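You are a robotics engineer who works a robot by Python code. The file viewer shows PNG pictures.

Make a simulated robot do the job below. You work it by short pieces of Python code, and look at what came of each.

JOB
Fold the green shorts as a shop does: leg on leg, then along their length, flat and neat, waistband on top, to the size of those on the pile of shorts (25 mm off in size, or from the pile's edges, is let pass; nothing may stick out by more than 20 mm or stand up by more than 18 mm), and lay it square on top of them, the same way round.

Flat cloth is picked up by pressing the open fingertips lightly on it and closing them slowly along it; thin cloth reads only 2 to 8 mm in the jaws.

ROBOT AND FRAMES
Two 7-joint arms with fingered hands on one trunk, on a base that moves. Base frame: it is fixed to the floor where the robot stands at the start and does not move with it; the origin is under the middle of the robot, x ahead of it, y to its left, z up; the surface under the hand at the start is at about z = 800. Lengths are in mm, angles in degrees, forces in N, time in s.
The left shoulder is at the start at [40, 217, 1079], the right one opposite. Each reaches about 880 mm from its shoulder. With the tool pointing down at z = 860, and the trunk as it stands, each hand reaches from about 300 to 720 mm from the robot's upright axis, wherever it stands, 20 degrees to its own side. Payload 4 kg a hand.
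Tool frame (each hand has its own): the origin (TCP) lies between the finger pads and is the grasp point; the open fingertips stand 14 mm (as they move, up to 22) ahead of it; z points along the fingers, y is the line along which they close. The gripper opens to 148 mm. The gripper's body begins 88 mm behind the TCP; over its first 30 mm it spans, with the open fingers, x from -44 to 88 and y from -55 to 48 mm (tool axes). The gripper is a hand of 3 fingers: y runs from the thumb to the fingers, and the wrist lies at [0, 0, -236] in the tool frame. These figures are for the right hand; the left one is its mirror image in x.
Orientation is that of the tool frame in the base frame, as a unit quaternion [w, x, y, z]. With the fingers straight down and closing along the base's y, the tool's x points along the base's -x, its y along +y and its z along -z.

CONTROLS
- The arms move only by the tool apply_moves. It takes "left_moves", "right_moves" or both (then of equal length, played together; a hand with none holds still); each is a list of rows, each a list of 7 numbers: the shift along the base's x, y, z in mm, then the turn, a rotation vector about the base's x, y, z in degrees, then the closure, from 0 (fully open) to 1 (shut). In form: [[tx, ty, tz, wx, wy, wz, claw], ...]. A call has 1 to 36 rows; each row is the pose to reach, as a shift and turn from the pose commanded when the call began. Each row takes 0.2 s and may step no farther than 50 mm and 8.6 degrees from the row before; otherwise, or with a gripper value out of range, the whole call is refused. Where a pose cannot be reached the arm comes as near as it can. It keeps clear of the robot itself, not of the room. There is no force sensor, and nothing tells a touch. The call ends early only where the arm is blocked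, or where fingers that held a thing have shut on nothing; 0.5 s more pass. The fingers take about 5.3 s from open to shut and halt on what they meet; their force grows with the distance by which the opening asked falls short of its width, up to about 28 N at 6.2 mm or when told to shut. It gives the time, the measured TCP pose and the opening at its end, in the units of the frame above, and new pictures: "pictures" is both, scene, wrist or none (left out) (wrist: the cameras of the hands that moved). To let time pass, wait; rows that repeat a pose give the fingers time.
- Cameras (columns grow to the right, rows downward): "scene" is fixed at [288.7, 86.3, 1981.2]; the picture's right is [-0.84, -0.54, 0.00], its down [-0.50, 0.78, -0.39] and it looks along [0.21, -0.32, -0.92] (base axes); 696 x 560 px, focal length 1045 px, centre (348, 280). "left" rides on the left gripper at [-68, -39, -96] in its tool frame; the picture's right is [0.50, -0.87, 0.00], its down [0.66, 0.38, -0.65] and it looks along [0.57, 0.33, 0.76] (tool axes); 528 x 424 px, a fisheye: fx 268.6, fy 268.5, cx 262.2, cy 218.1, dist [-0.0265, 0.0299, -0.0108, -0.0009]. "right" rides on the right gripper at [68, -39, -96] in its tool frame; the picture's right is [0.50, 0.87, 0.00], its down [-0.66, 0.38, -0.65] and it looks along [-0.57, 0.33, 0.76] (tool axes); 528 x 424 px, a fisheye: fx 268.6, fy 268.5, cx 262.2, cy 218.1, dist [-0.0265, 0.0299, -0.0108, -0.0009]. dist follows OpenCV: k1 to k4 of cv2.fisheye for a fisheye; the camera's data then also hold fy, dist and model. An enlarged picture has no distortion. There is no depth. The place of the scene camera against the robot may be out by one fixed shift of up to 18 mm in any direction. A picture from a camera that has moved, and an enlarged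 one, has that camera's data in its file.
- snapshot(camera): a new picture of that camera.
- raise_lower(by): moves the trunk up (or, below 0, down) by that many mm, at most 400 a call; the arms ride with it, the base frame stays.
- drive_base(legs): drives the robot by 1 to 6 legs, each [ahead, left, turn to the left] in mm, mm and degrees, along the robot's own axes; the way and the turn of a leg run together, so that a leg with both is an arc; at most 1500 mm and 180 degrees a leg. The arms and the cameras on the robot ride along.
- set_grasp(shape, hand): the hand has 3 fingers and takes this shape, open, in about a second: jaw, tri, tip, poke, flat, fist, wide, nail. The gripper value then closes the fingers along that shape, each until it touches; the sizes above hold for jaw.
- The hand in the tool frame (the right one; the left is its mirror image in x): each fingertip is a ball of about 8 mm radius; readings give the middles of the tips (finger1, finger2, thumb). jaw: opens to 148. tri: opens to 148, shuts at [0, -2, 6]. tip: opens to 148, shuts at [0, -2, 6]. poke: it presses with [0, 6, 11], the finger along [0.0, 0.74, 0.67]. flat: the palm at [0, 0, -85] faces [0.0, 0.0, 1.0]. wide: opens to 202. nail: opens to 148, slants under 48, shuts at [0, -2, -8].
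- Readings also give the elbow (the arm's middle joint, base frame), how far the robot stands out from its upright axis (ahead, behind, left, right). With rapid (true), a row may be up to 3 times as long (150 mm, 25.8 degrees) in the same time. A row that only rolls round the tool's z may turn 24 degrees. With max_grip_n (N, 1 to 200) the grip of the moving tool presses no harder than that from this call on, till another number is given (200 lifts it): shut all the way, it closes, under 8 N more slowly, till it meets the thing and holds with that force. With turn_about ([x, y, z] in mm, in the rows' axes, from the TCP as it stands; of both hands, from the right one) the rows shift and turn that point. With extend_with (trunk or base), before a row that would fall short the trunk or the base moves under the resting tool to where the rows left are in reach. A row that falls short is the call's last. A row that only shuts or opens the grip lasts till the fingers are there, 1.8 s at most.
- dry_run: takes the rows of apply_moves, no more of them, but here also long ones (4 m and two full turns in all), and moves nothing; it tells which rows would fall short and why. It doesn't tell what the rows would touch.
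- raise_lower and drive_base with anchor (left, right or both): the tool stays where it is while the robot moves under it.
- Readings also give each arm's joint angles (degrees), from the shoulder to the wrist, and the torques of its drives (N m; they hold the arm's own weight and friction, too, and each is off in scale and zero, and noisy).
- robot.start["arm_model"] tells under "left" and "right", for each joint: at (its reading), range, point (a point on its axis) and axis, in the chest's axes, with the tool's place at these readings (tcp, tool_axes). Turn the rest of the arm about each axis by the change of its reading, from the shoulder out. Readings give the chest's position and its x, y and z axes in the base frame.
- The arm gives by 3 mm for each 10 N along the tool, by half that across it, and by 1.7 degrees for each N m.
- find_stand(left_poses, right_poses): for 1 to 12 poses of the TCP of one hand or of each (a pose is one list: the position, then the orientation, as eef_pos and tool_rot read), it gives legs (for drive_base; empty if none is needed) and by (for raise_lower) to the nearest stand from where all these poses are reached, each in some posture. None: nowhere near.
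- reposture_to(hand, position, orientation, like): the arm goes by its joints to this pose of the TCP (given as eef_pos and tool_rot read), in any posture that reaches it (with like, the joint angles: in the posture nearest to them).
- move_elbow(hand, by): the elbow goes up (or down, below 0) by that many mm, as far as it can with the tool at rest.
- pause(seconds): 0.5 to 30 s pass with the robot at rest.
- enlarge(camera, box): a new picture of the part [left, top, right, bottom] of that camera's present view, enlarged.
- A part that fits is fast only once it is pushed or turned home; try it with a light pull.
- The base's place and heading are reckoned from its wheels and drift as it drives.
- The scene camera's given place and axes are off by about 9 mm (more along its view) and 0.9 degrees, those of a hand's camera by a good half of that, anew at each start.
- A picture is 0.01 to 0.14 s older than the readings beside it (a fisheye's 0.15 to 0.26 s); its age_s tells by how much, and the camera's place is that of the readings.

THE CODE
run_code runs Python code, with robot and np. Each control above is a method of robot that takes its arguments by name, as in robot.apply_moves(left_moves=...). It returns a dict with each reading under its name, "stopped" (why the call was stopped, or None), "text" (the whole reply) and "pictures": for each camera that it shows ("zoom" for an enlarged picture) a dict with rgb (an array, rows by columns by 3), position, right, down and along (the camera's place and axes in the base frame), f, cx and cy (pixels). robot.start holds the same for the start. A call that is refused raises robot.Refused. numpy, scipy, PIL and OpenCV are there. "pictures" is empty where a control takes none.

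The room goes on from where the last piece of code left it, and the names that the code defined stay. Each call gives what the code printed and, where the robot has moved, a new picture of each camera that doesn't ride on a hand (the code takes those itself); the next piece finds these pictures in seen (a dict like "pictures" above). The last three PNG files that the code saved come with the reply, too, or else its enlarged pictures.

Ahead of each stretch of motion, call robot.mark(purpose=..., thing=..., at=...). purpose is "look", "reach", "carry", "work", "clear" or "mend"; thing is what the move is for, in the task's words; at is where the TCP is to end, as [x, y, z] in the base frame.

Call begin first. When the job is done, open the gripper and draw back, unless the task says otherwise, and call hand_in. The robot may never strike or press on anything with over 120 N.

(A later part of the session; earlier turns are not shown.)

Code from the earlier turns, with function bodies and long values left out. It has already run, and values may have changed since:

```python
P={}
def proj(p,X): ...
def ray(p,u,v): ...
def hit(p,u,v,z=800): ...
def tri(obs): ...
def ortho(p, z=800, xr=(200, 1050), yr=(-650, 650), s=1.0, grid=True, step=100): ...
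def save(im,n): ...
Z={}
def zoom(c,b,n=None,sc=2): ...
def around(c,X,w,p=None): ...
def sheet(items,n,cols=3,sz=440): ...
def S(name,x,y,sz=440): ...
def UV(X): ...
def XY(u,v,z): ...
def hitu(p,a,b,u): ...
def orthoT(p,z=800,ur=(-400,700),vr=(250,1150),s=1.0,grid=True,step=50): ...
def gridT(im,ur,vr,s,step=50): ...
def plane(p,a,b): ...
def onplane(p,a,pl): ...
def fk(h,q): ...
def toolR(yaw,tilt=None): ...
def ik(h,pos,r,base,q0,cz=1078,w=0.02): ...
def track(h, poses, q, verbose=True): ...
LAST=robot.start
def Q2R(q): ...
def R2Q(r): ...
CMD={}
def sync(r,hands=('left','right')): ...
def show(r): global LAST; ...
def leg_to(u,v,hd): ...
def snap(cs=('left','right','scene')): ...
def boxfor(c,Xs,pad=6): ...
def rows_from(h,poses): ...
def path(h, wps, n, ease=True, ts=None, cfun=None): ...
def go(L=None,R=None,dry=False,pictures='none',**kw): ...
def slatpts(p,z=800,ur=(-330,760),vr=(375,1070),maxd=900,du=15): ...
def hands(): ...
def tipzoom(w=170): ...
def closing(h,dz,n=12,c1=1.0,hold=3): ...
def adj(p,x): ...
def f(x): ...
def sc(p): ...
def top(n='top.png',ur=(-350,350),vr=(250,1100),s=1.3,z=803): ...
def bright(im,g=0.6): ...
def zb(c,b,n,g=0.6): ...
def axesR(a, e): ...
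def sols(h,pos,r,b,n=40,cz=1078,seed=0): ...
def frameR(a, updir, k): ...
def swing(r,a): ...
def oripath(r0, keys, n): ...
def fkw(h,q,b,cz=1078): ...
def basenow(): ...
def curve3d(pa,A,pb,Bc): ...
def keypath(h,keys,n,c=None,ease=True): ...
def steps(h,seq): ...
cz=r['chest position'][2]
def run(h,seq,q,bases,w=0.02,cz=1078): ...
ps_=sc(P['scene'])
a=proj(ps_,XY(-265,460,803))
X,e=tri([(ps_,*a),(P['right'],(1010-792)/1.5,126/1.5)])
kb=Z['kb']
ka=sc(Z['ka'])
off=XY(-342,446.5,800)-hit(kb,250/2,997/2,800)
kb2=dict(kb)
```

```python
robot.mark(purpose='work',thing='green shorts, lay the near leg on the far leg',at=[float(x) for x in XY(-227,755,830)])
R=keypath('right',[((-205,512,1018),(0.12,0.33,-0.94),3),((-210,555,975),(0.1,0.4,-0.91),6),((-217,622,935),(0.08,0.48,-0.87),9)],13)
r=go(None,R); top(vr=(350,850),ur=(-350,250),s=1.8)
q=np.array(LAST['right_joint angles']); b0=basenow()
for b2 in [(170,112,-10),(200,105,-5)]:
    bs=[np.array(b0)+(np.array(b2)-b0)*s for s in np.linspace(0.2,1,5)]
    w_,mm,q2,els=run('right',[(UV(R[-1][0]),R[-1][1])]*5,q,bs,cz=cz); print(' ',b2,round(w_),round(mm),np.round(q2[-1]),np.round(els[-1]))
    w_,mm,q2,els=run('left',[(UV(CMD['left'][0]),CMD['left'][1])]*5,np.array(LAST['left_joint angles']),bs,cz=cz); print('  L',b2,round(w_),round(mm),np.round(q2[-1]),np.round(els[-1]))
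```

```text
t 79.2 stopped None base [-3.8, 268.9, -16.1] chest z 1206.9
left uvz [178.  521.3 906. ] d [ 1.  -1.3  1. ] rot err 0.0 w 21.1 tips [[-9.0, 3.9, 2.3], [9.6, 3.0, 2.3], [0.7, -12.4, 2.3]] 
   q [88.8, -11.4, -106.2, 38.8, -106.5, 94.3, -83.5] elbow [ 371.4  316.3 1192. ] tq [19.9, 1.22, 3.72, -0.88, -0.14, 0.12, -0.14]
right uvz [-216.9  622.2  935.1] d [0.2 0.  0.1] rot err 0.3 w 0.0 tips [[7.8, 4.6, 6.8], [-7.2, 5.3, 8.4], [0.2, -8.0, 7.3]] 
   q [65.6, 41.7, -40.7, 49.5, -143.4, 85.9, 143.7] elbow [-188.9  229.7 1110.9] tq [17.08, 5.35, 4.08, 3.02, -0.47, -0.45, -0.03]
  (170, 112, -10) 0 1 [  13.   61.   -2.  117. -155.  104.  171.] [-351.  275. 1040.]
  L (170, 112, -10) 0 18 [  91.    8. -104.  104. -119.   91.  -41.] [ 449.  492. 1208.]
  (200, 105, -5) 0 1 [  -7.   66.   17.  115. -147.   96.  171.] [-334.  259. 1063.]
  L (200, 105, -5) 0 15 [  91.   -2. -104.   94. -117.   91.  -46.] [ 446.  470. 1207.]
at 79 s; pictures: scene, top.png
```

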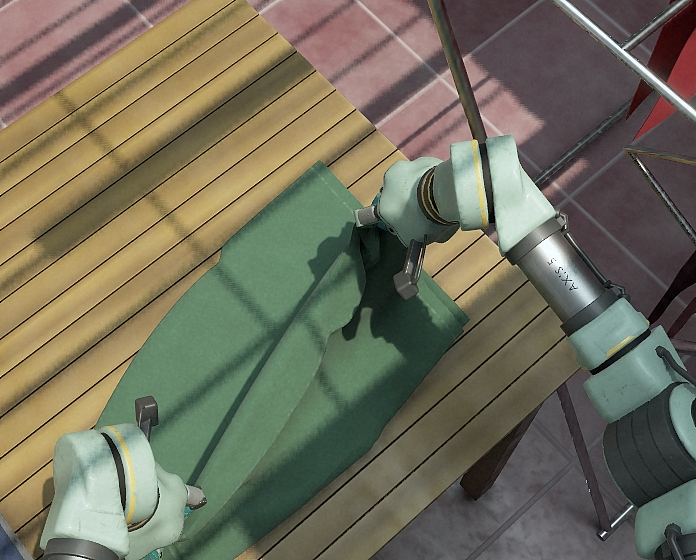

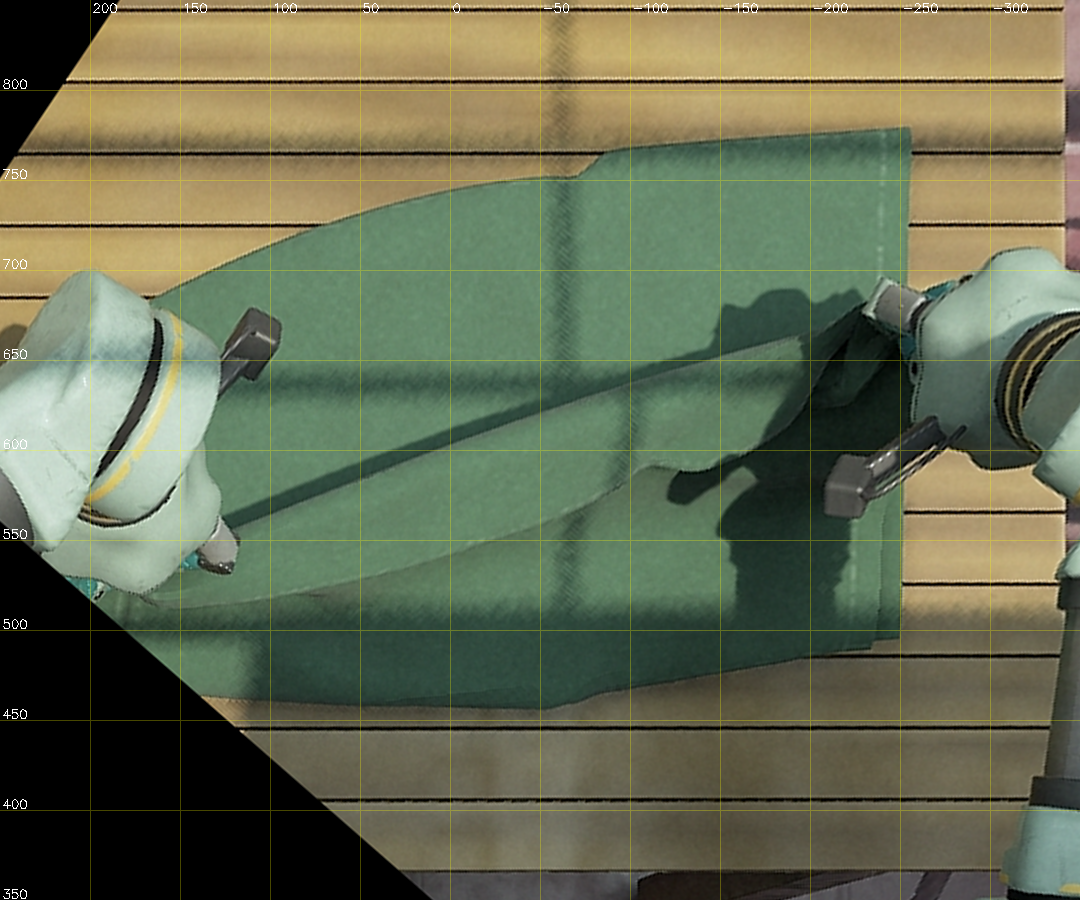

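```python
for b2 in [(235,108,-10),(245,112,-14)]:
    bs=[np.array(b0)+(np.array(b2)-b0)*s for s in np.linspace(0.2,1,5)]
    w_,mm,q2,els=run('right',[(UV(R[-1][0]),R[-1][1])]*5,q,bs,cz=cz); print(' ',b2,round(w_),round(mm),np.round(q2[-1]),np.round(els[-1]))
lg=leg_to(232,108,-10); print(lg)
r=robot.drive_base(legs=[lg],anchor='both'); sync(r); show(r); print(r['text'][-400:])
hands()
```

```text
(235, 108, -10) 0 1 [   5.   71.    1.  108. -139.   87.  171.] [-316.  246. 1091.]
  (245, 112, -14) 0 1 [  21.   71.  -17.  105. -137.   85.  171.] [-311.  243. 1100.]
[183.11725470037956, -34.35485365121911, 6.100000000000001]
t 83.7 stopped None base [163.7, 199.1, -10.3] chest z 1206.9
left uvz [178.8 518.5 906.1] d [0. 0. 0.] rot err 0.0 w 21.1 tips [[-9.0, 3.9, 2.3], [9.6, 3.0, 2.3], [0.7, -12.4, 2.3]] 
   q [91.2, -1.0, -103.3, 96.3, -117.3, 91.0, -40.2] elbow [ 453.   491.8 1209. ] tq [16.39, 1.35, 6.96, 0.14, 0.21, 0.27, -0.06]
right uvz [-216.8  619.9  935.9] d [0. 0. 0.] rot err 0.0 w 0.0 tips [[7.8, 4.6, 6.8], [-7.2, 5.3, 8.4], [0.2, -8.0, 7.3]] 
   q [5.4, 72.4, 0.0, 109.4, -137.5, 86.3, 172.9] elbow [-320.8  240.8 1100. ] tq [6.74, 14.92, 6.02, 0.9, -0.68, -0.26, -0.11]
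.4, 0.0, 109.4, -137.5, 86.3, 172.9]
right_joint torques: [6.74, 14.92, 6.02, 0.9, -0.68, -0.26, -0.11]
right_elbow: [145.0, -374.0, 1100.0]
trunk travel left (down, up): [-378.0, 127.0]
robot x, y, heading: [163.7, 199.1, -10.3]
stands out: [490.0, 280.0, 280.0, 640.0]
chest position: [169.5, 192.3, 1206.9]
chest axes: [[0.9843, -0.1764, -0.0033], [0.1764, 0.9843, 0.0026], [0.0028, -0.0032, 1.0]]
at 84 s; pictures: scene, hands.png
```

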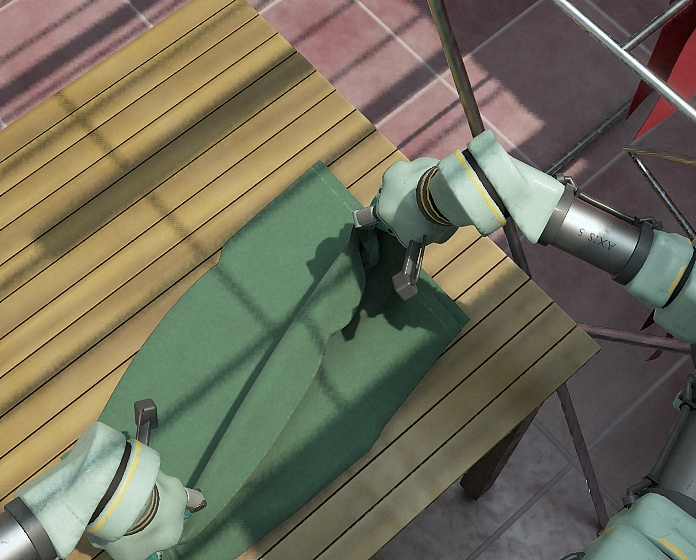

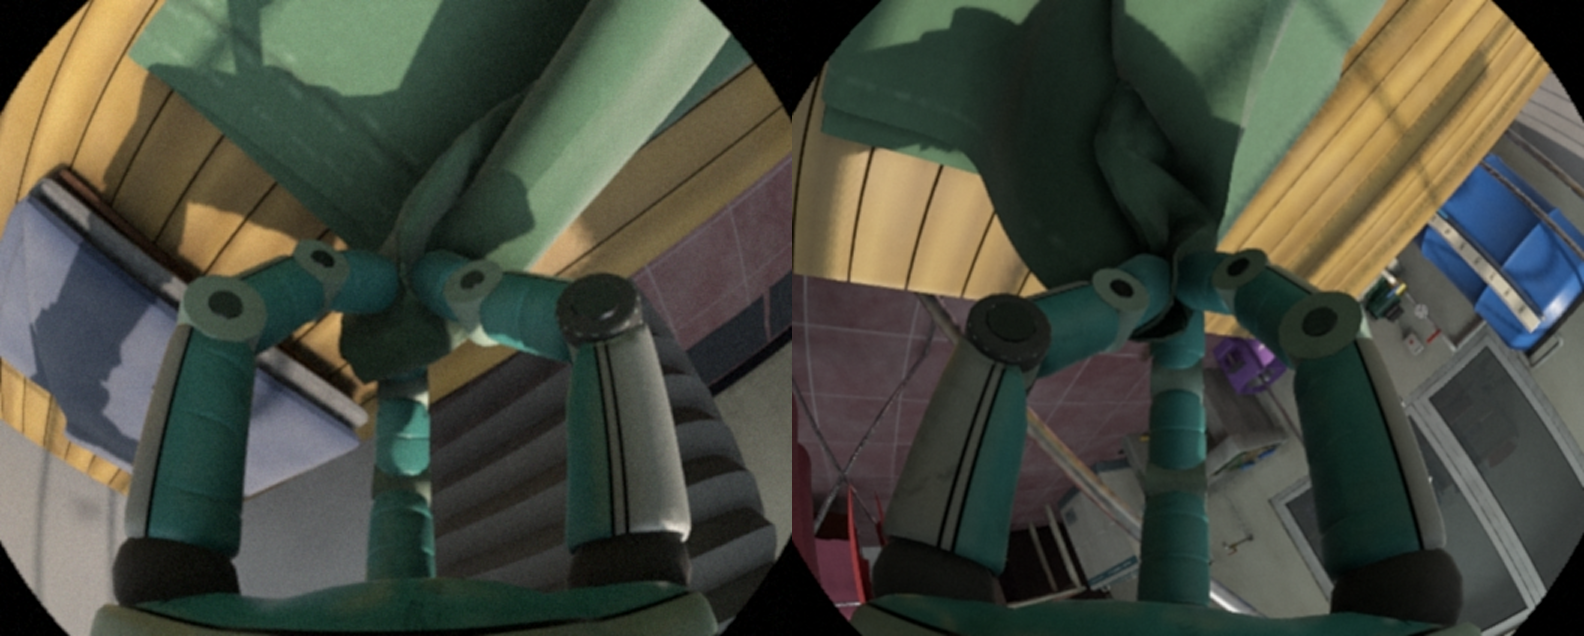

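```python
R=keypath('right',[((-221,685,890),(0.05,0.35,-0.93),0),((-226,742,845),(0.0,0.16,-0.98),4)],12)
L=keypath('left',[((181,570,880),(0,-0.1,-1),0),((183,612,842),(-0.05,-0.2,-1),0)],12)
r=go(L,R,dry=True)
if 'every row is in reach' in r['text']:
    r=go(L,R); top(vr=(350,850),ur=(-350,300),s=1.8); hands()
```

```text
every row is in reach
left fingertips at the last pose, as now bent (base frame): [[648.0, 9.0, 838.0], [633.0, 18.0, 841.0], [632.0, 0.0, 841.0]]
right fingertips at the last pose, as now bent (base frame): [[660.0, -411.0, 839.0], [658.0, -426.0, 838.0], [647.0, -417.0, 837.0]]
t 86.7 stopped None base [163.7, 199.1, -10.3] chest z 1206.6
left uvz [181.6 612.6 841.3] d [ 0.2 -1.5 -0.7] rot err 0.2 w 20.8 tips [[-9.0, 3.9, 2.3], [8.8, 2.2, 2.4], [0.7, -12.4, 2.3]] 
   q [82.4, -8.5, -105.8, 53.9, -103.7, 92.4, -77.6] elbow [ 405.3  484.4 1152. ] tq [18.1, 1.91, 4.18, 0.51, -0.25, 0.59, 0.01]
right uvz [-224.1  742.2  844.7] d [ 0.7  1.8 -0.3] rot err 0.4 w 0.0 tips [[7.8, 4.6, 6.8], [-7.2, 5.3, 8.4], [0.2, -8.0, 7.3]] 
   q [56.2, 47.8, -42.8, 55.4, -151.3, 101.1, 149.0] elbow [-211.3  419.8 1081. ] tq [15.94, 9.27, 3.91, 1.54, -1.46, -0.76, -0.09]
at 87 s; pictures: scene, top.png, hands.png
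```

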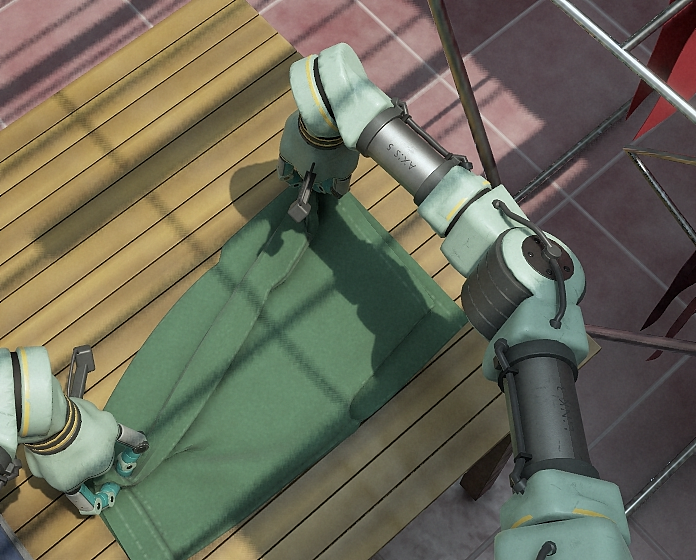

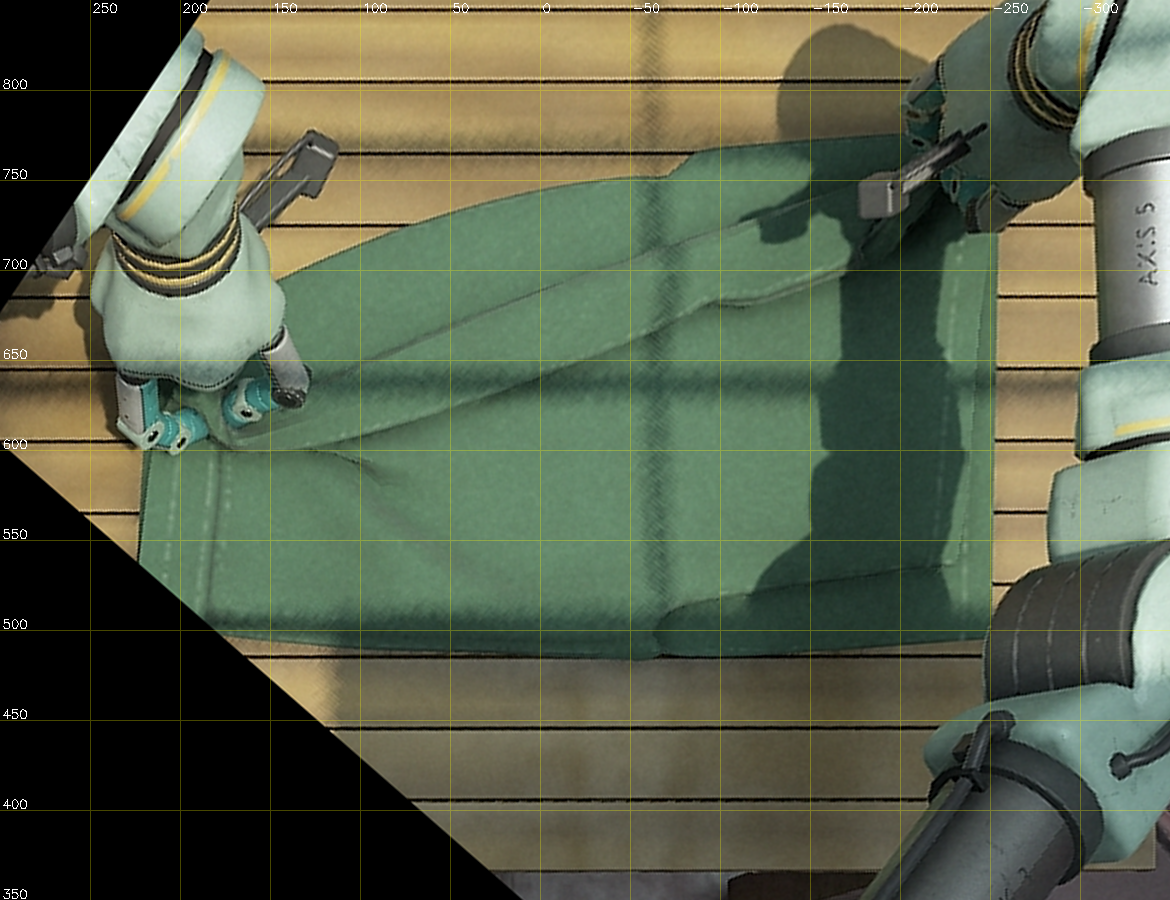

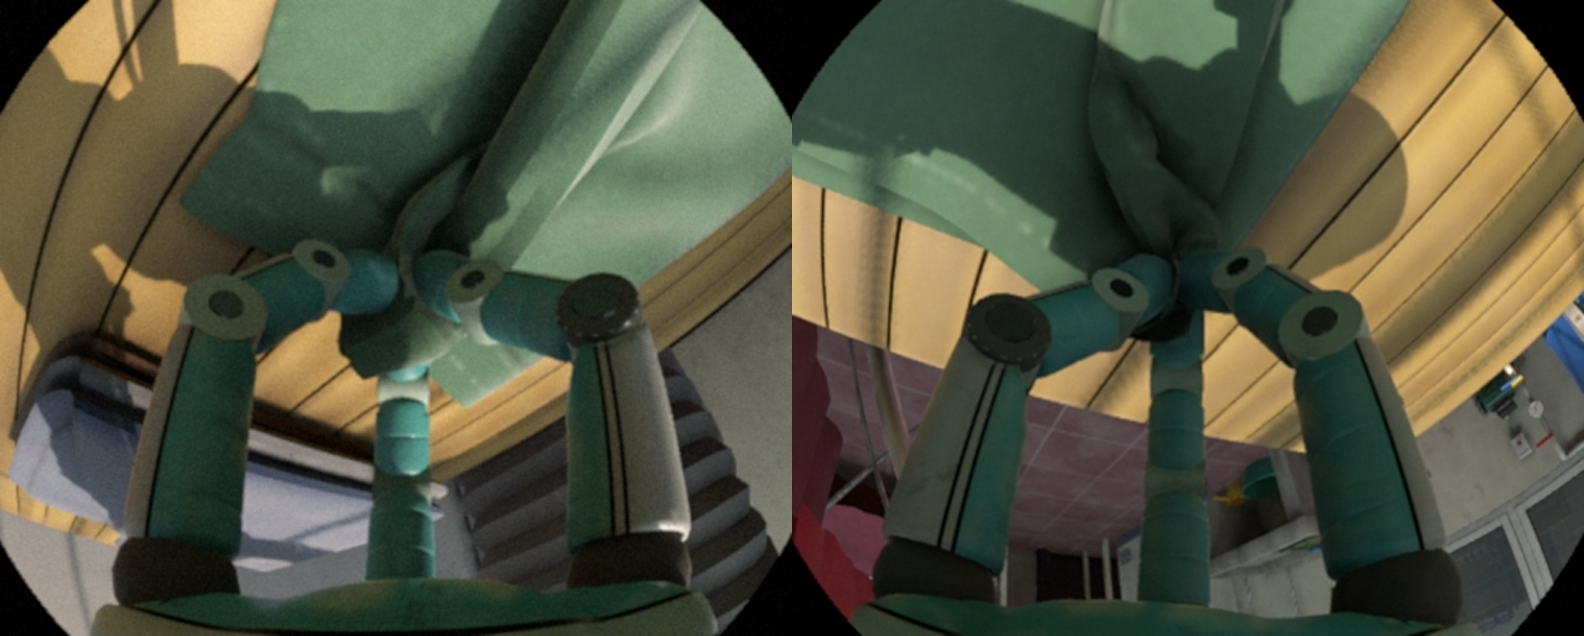

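```python
robot.mark(purpose='mend',thing='green shorts, land the upper leg again, even with the lower one',at=[float(x) for x in XY(-230,700,843)])
R=keypath('right',[((-220,680,915),(0.02,0.2,-0.98),-2),((-210,590,1005),(0.05,0.2,-0.98),-8),((-204,497,1060),(0.08,0.2,-0.97),-14)],14)
L=keypath('left',[((181,570,880),(0,-0.1,-1),0),((180,535,902),(0,-0.05,-1),0),((179,505,910),(0,0,-1),0)],14)
w_,mm,qs,els=run('right',[(UV(p),r_) for p,r_,c in R],np.array(LAST['right_joint angles']),[basenow()]*len(R),cz=cz); print(w_,mm,np.round(qs[::3]),np.round(els[::3]),np.round(qs[-1]),np.round(els[-1]))
r=go(L,R,dry=True)
```

```text
0.00404212518975012 10.769043810426865 [[  56.   48.  -43.   56. -151.  101.  149.]
 [  52.   57.  -41.   75. -149.  107.  154.]
 [  50.   68.  -38.   92. -143.  114.  156.]
 [  48.   80.  -33.  107. -134.  116.  158.]
 [  46.   92.  -33.  117. -119.  108.  161.]] [[-213.  415. 1083.]
 [-255.  374. 1095.]
 [-295.  328. 1129.]
 [-324.  274. 1173.]
 [-338.  218. 1226.]] [  47.   96.  -34.  119. -115.  105.  161.] [-339.  201. 1241.]
every row is in reach
left fingertips at the last pose, as now bent (base frame): [[544.0, 34.0, 908.0], [528.0, 43.0, 908.0], [528.0, 25.0, 908.0]]
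right fingertips at the last pose, as now bent (base frame): [[428.0, -322.0, 1054.0], [430.0, -337.0, 1053.0], [417.0, -330.0, 1052.0]]
at 87 s; pictures: scene
```

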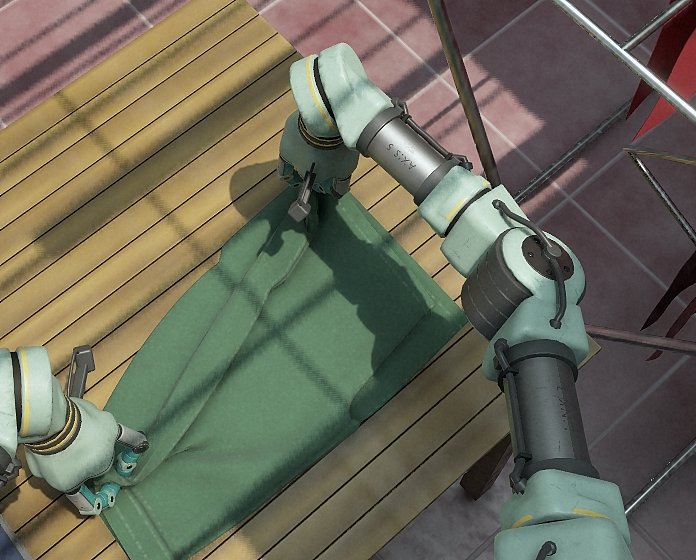

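```python
R=keypath('right',[((-220,680,915),(0.0,0.05,-1),-2),((-210,590,1005),(0.0,-0.1,-1),-6),((-204,497,1060),(0.0,-0.25,-0.97),-10)],14)
w_,mm,qs,els=run('right',[(UV(p),r_) for p,r_,c in R],np.array(LAST['right_joint angles']),[basenow()]*len(R),cz=cz); print(w_,mm,np.round(qs[::3]),np.round(els[::3]),np.round(qs[-1]),np.round(els[-1]))
r=go(L,R,dry=True)
if 'every row is in reach' in r['text'] and qs[:,1].max()<82:
    r=go(L,R); top(vr=(350,850),ur=(-350,300),s=1.8); hands()
```

```text
0.00250119997228524 2.3172009030482172 [[  58.   48.  -44.   54. -151.  102.  148.]
 [  59.   54.  -48.   66. -151.  114.  148.]
 [  65.   63.  -54.   80. -150.  130.  145.]
 [  75.   70.  -62.   91. -150.  146.  138.]
 [  85.   75.  -70.   99. -151.  158.  131.]] [[-209.  421. 1087.]
 [-239.  400. 1108.]
 [-271.  373. 1146.]
 [-295.  344. 1185.]
 [-309.  317. 1209.]] [  88.   77.  -73.  101. -151.  162.  129.] [-313.  309. 1214.]
every row is in reach
left fingertips at the last pose, as now bent (base frame): [[544.0, 34.0, 908.0], [528.0, 43.0, 908.0], [528.0, 25.0, 908.0]]
right fingertips at the last pose, as now bent (base frame): [[426.0, -322.0, 1053.0], [426.0, -337.0, 1051.0], [414.0, -330.0, 1055.0]]
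t 90.6 stopped None base [163.7, 199.1, -10.3] chest z 1208.9
left uvz [178.9 505.5 909.7] d [ 0.4 -0.3 -0.3] rot err 0.2 w 20.8 tips [[-9.0, 3.9, 2.3], [8.8, 2.2, 2.4], [0.7, -12.4, 2.3]] 
   q [92.2, -1.1, -104.1, 99.2, -116.9, 90.0, -36.7] elbow [ 452.  492. 1217.] tq [15.82, 0.92, 6.98, 0.28, 0.0, 0.03, -0.07]
right uvz [-203.7  497.3 1060.1] d [0.3 0.2 0.1] rot err 0.3 w 0.0 tips [[7.8, 4.6, 6.8], [-7.2, 5.3, 8.4], [0.2, -8.0, 7.3]] 
   q [100.0, 78.0, -86.5, 103.6, -140.4, 151.9, 138.7] elbow [-317.4  304.2 1230. ] tq [8.99, -1.87, 5.27, -0.26, -0.01, 0.12, -0.09]
at 91 s; pictures: scene, top.png, hands.png
```

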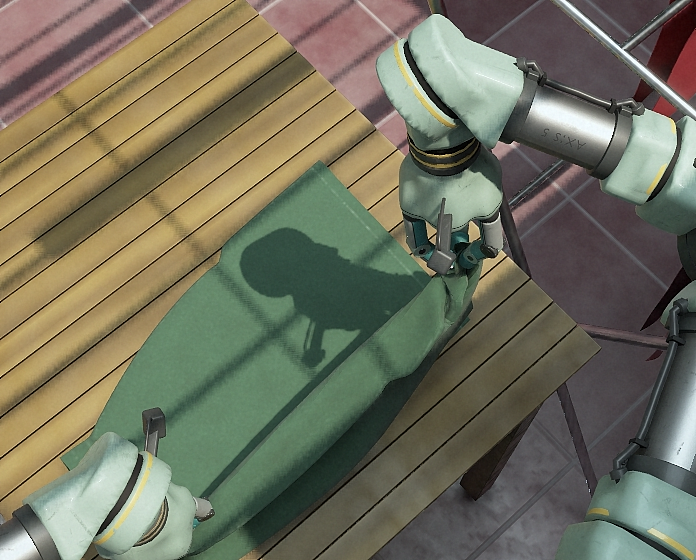

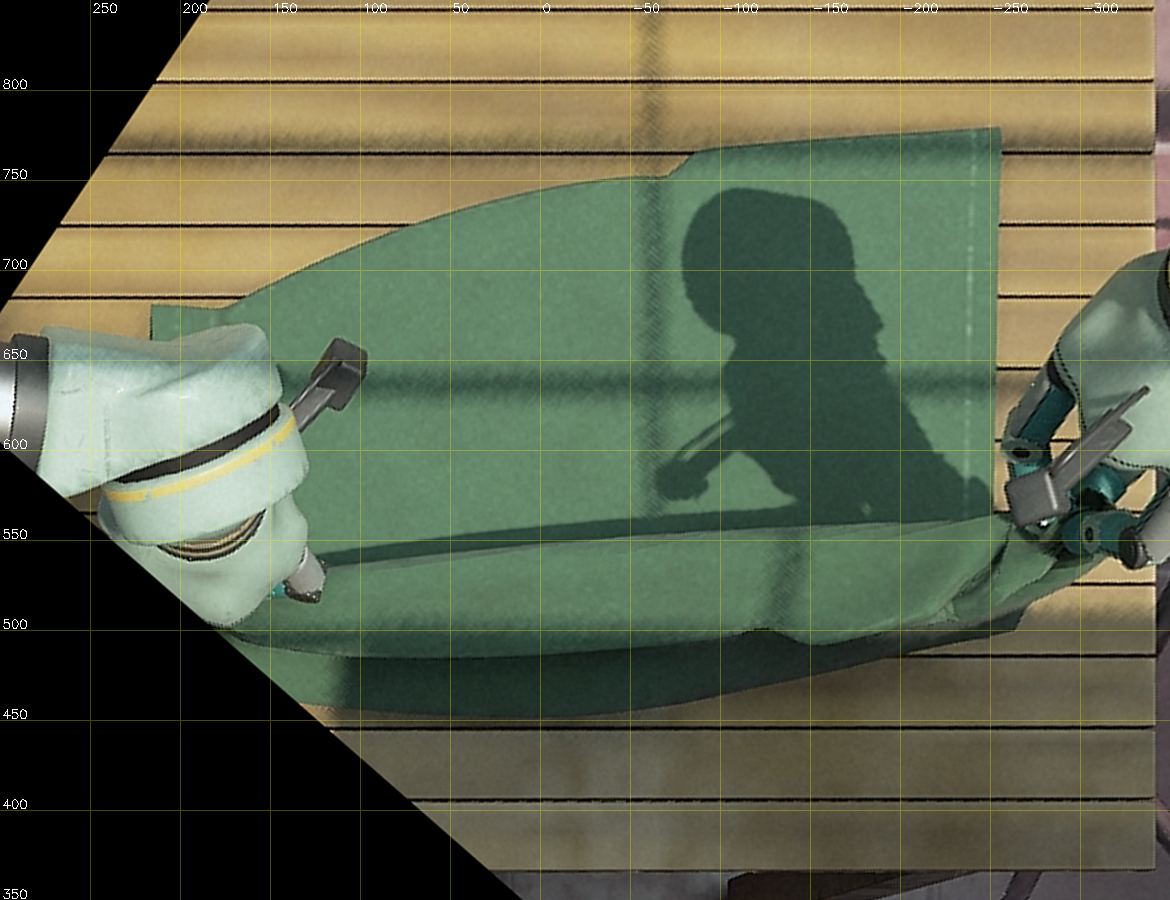

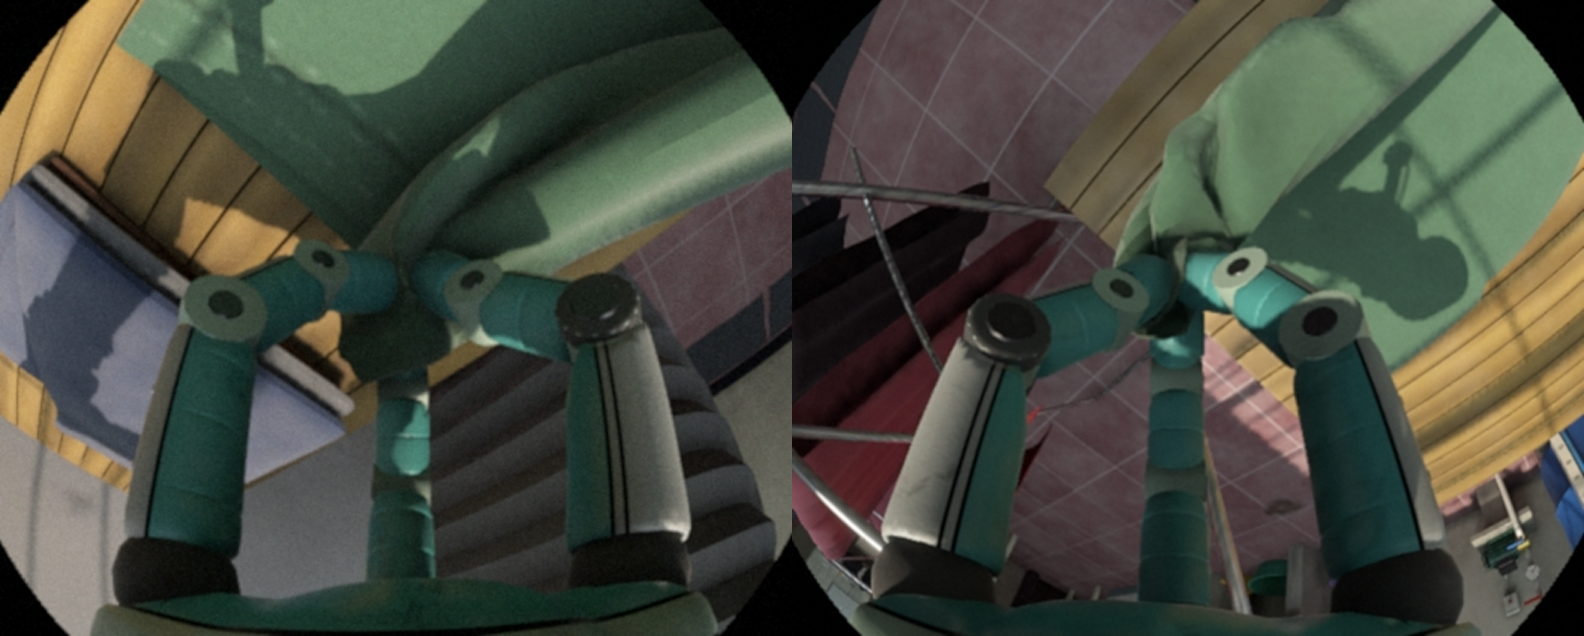

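```python
import time
for i in range(3):
    time.sleep(0.4)
    p=zb('scene',[420,270,520,370],f'ka{i}',0.55)
save(np.hstack([bright(orthoT(sc(Z[f'ka{i}']),z=835,ur=(-300,-170),vr=(420,560),s=3.5,step=20),0.6) for i in range(3)]),'k.png')
```

```text
at 91 s; pictures: zka1.png, zka2.png, k.png
```

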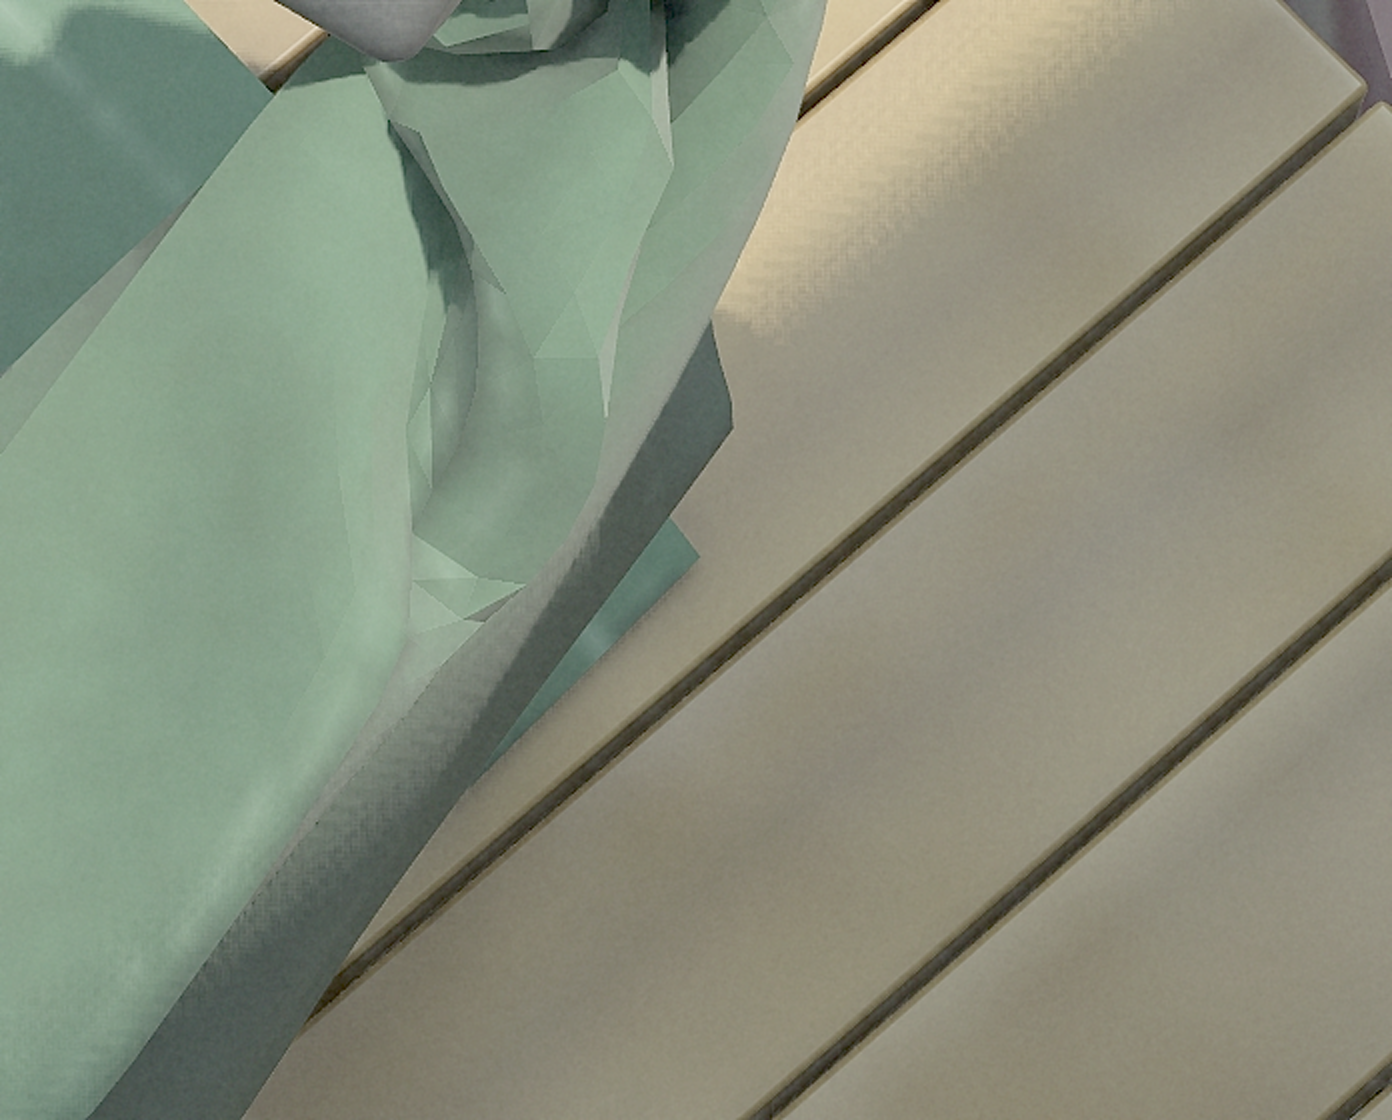

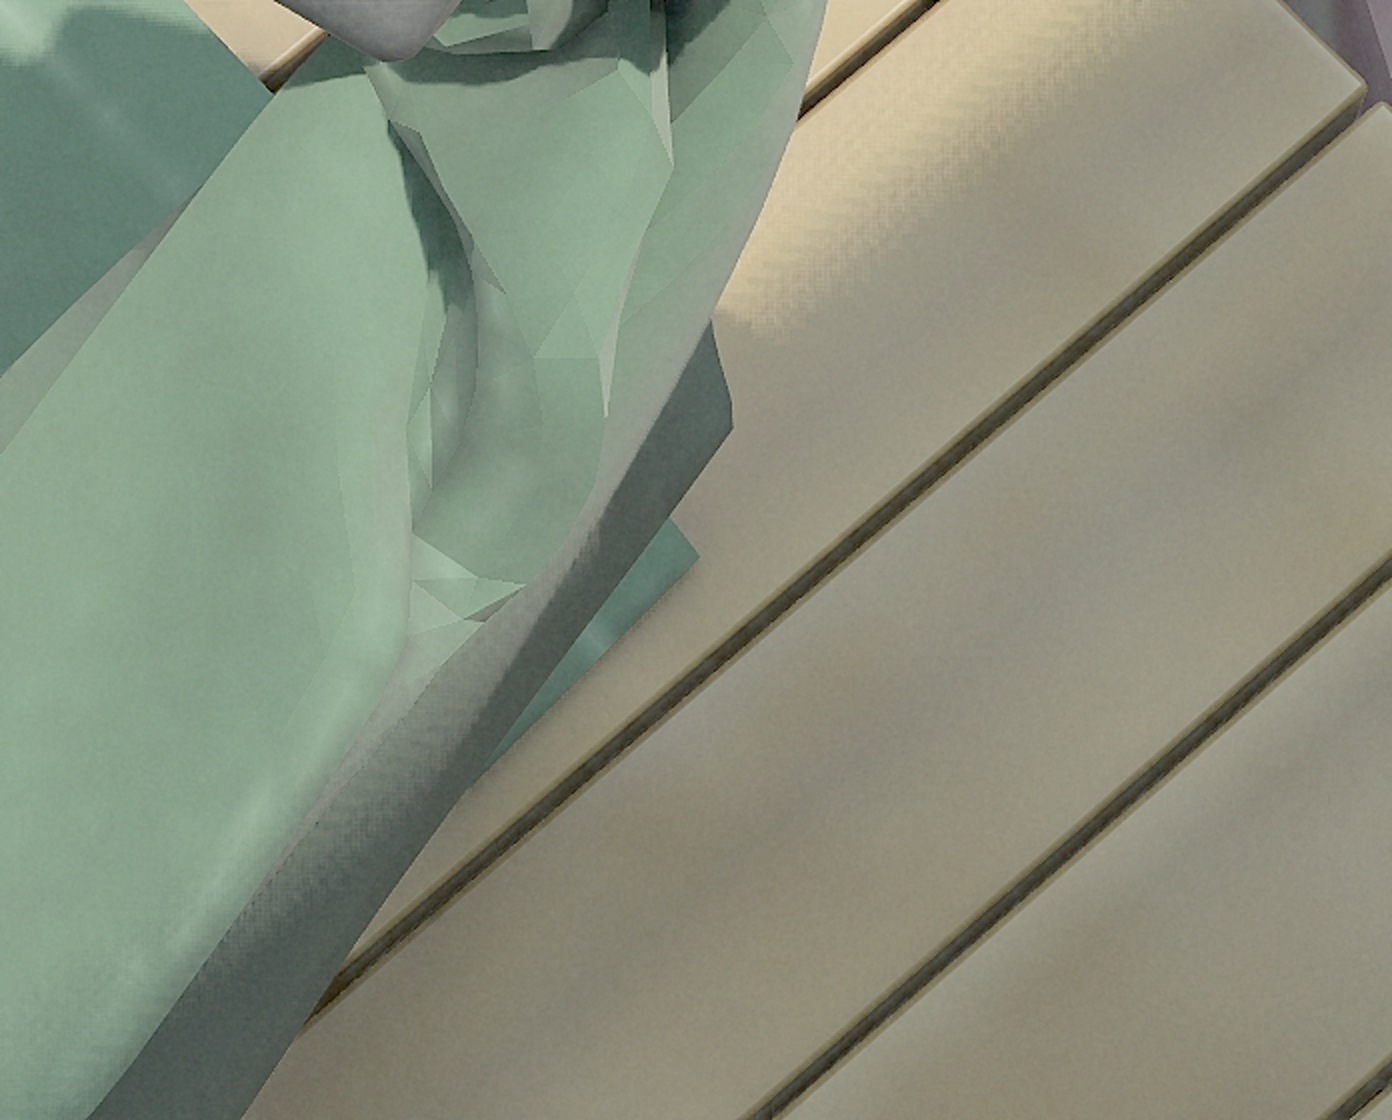

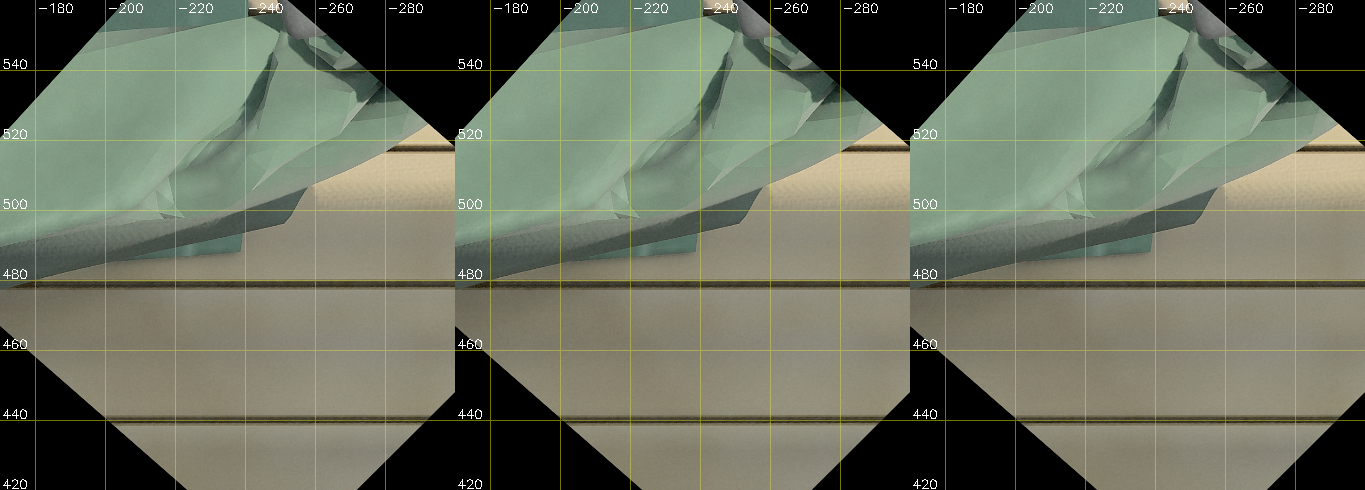

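```python
robot.mark(purpose='work',thing='green shorts, lay the near leg on the far leg',at=[float(x) for x in XY(-231,685,848)])
R=keypath('right',[((-207,500,1022),(0.0,-0.02,-1),5),((-213,552,975),(0.0,0.03,-1),10),((-222,620,920),(0.0,0.05,-1),16),((-231,685,852),(0.0,0.03,-1),24)],18)
L=keypath('left',[((179,505,905),(0,0,-1),0),((180,530,893),(0,-0.07,-1),0),((181,560,872),(0,-0.15,-1),0),((183,587,844),(-0.05,-0.25,-1),0)],18)
r=go(L,R,dry=True)
if 'every row is in reach' in r['text']:
    r=go(L,R); top(vr=(350,850),ur=(-350,300),s=1.8,z=806); hands()
```

```text
every row is in reach
left fingertips at the last pose, as now bent (base frame): [[624.0, 16.0, 840.0], [608.0, 24.0, 844.0], [608.0, 7.0, 843.0]]
right fingertips at the last pose, as now bent (base frame): [[604.0, -402.0, 845.0], [598.0, -416.0, 844.0], [590.0, -404.0, 845.0]]
t 95.4 stopped None base [163.6, 199.1, -10.3] chest z 1208.1
left uvz [182.4 587.5 843.5] d [ 0.3 -0.7 -0.5] rot err 0.3 w 20.8 tips [[-9.0, 3.9, 2.3], [8.8, 2.2, 2.4], [0.7, -12.4, 2.3]] 
   q [82.8, -6.7, -106.4, 59.6, -101.9, 92.3, -74.2] elbow [ 416.2  486.5 1156. ] tq [18.05, 0.66, 4.63, 0.41, -0.02, 0.56, -0.02]
right uvz [-230.3  684.8  851.6] d [-0.   0.7 -0.4] rot err 0.2 w 0.0 tips [[7.8, 4.6, 6.8], [-7.2, 5.3, 8.4], [0.2, -8.0, 7.3]] 
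   q [64.8, 57.9, -68.8, 65.3, -132.5, 98.9, 172.4] elbow [-252.2  396.  1126. ] tq [13.22, 7.03, 5.0, 0.25, -1.04, -0.31, -0.05]
at 96 s; pictures: scene, top.png, hands.png
```

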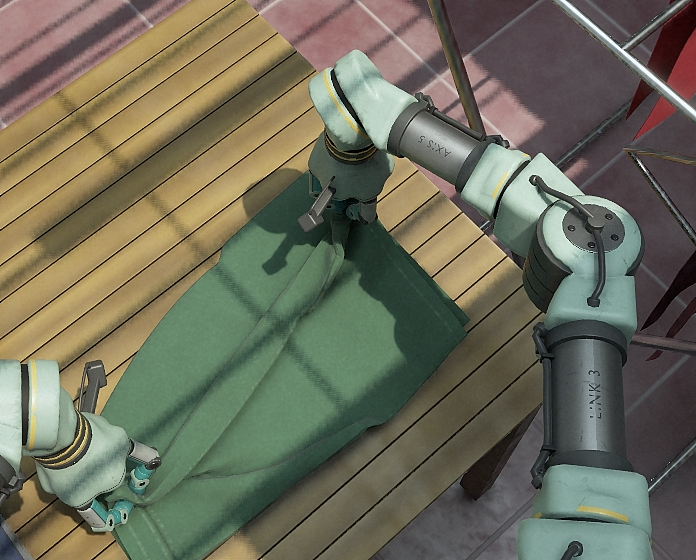

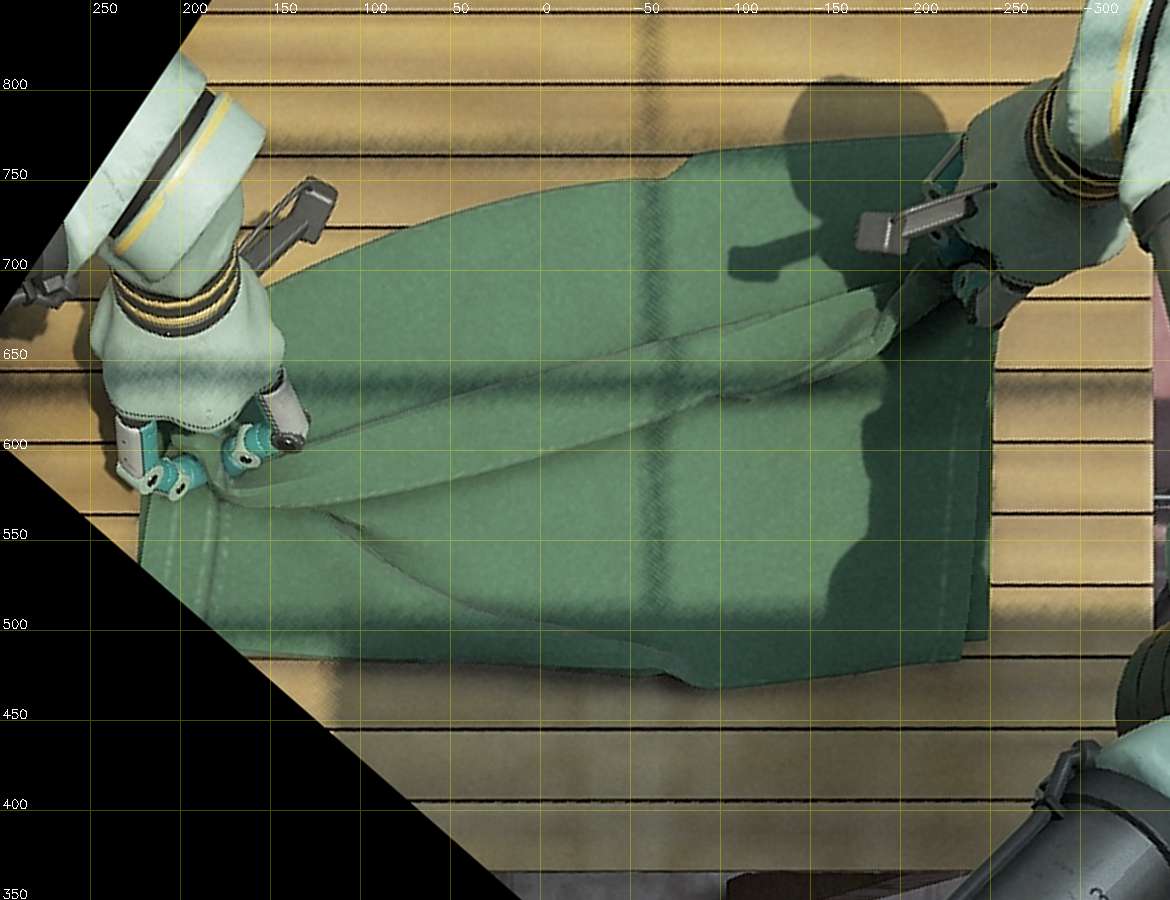

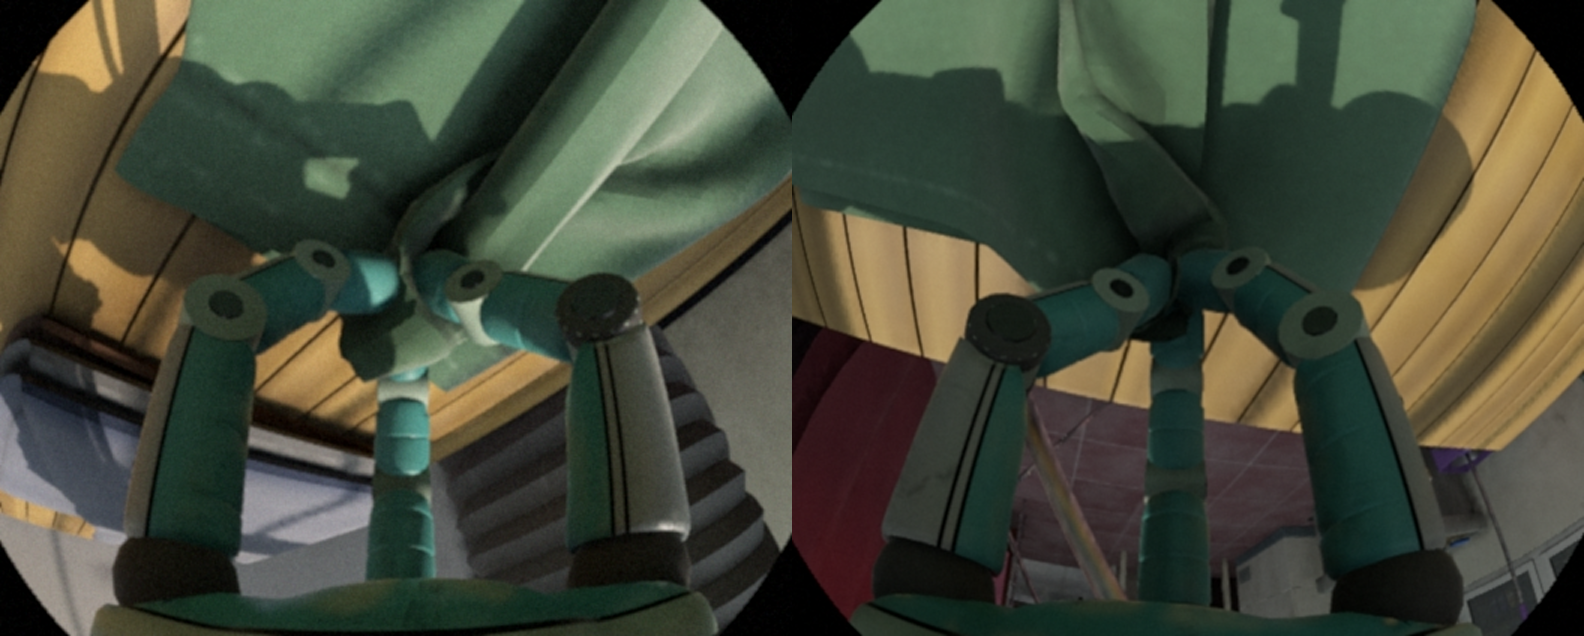

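```python
robot.mark(purpose='clear',thing='green shorts, let the waistband corner go',at=[float(x) for x in XY(183,625,840)])
R=path('right',[((-236,697,848),None,None)],5); R+=[R[-1]]*7
L0=keypath('left',[((183,590,838),(-0.03,-0.2,-1),0),((183,602,837),(-0.02,-0.15,-1),0),((183,628,838),(0,-0.1,-1),0)],12)
L=[(p,r_,c) for (p,r_,_),c in zip(L0,np.r_[1,1,np.linspace(0.95,0.55,10)])]
r=go(L,R); top(vr=(350,850),ur=(-350,300),s=1.8,z=806); hands()
```

```text
t 99.2 stopped None base [163.7, 199.1, -10.3] chest z 1208.1
left uvz [183.9 628.6 838. ] d [0.8 0.7 0. ] rot err 0.3 w 64.5 tips [[-36.3, 19.5, 6.2], [35.1, 21.6, 6.3], [-0.1, -40.3, 6.5]] 
   q [83.6, -9.7, -108.8, 54.4, -105.9, 89.0, -73.4] elbow [ 397.9  484.4 1160. ] tq [19.43, 0.44, 6.1, 1.07, 0.02, -0.11, 0.08]
right uvz [-236.2  697.1  847.9] d [ 0.1 -0.2 -0.1] rot err 0.2 w 0.0 tips [[7.8, 4.6, 6.8], [-7.2, 5.3, 8.4], [0.2, -8.0, 7.3]] 
   q [65.8, 55.6, -69.1, 59.7, -132.5, 98.3, 169.5] elbow [-241.7  407.6 1125. ] tq [14.22, 5.83, 4.66, 0.96, -0.21, 0.0, -0.09]
at 99 s; pictures: scene, top.png, hands.png
```

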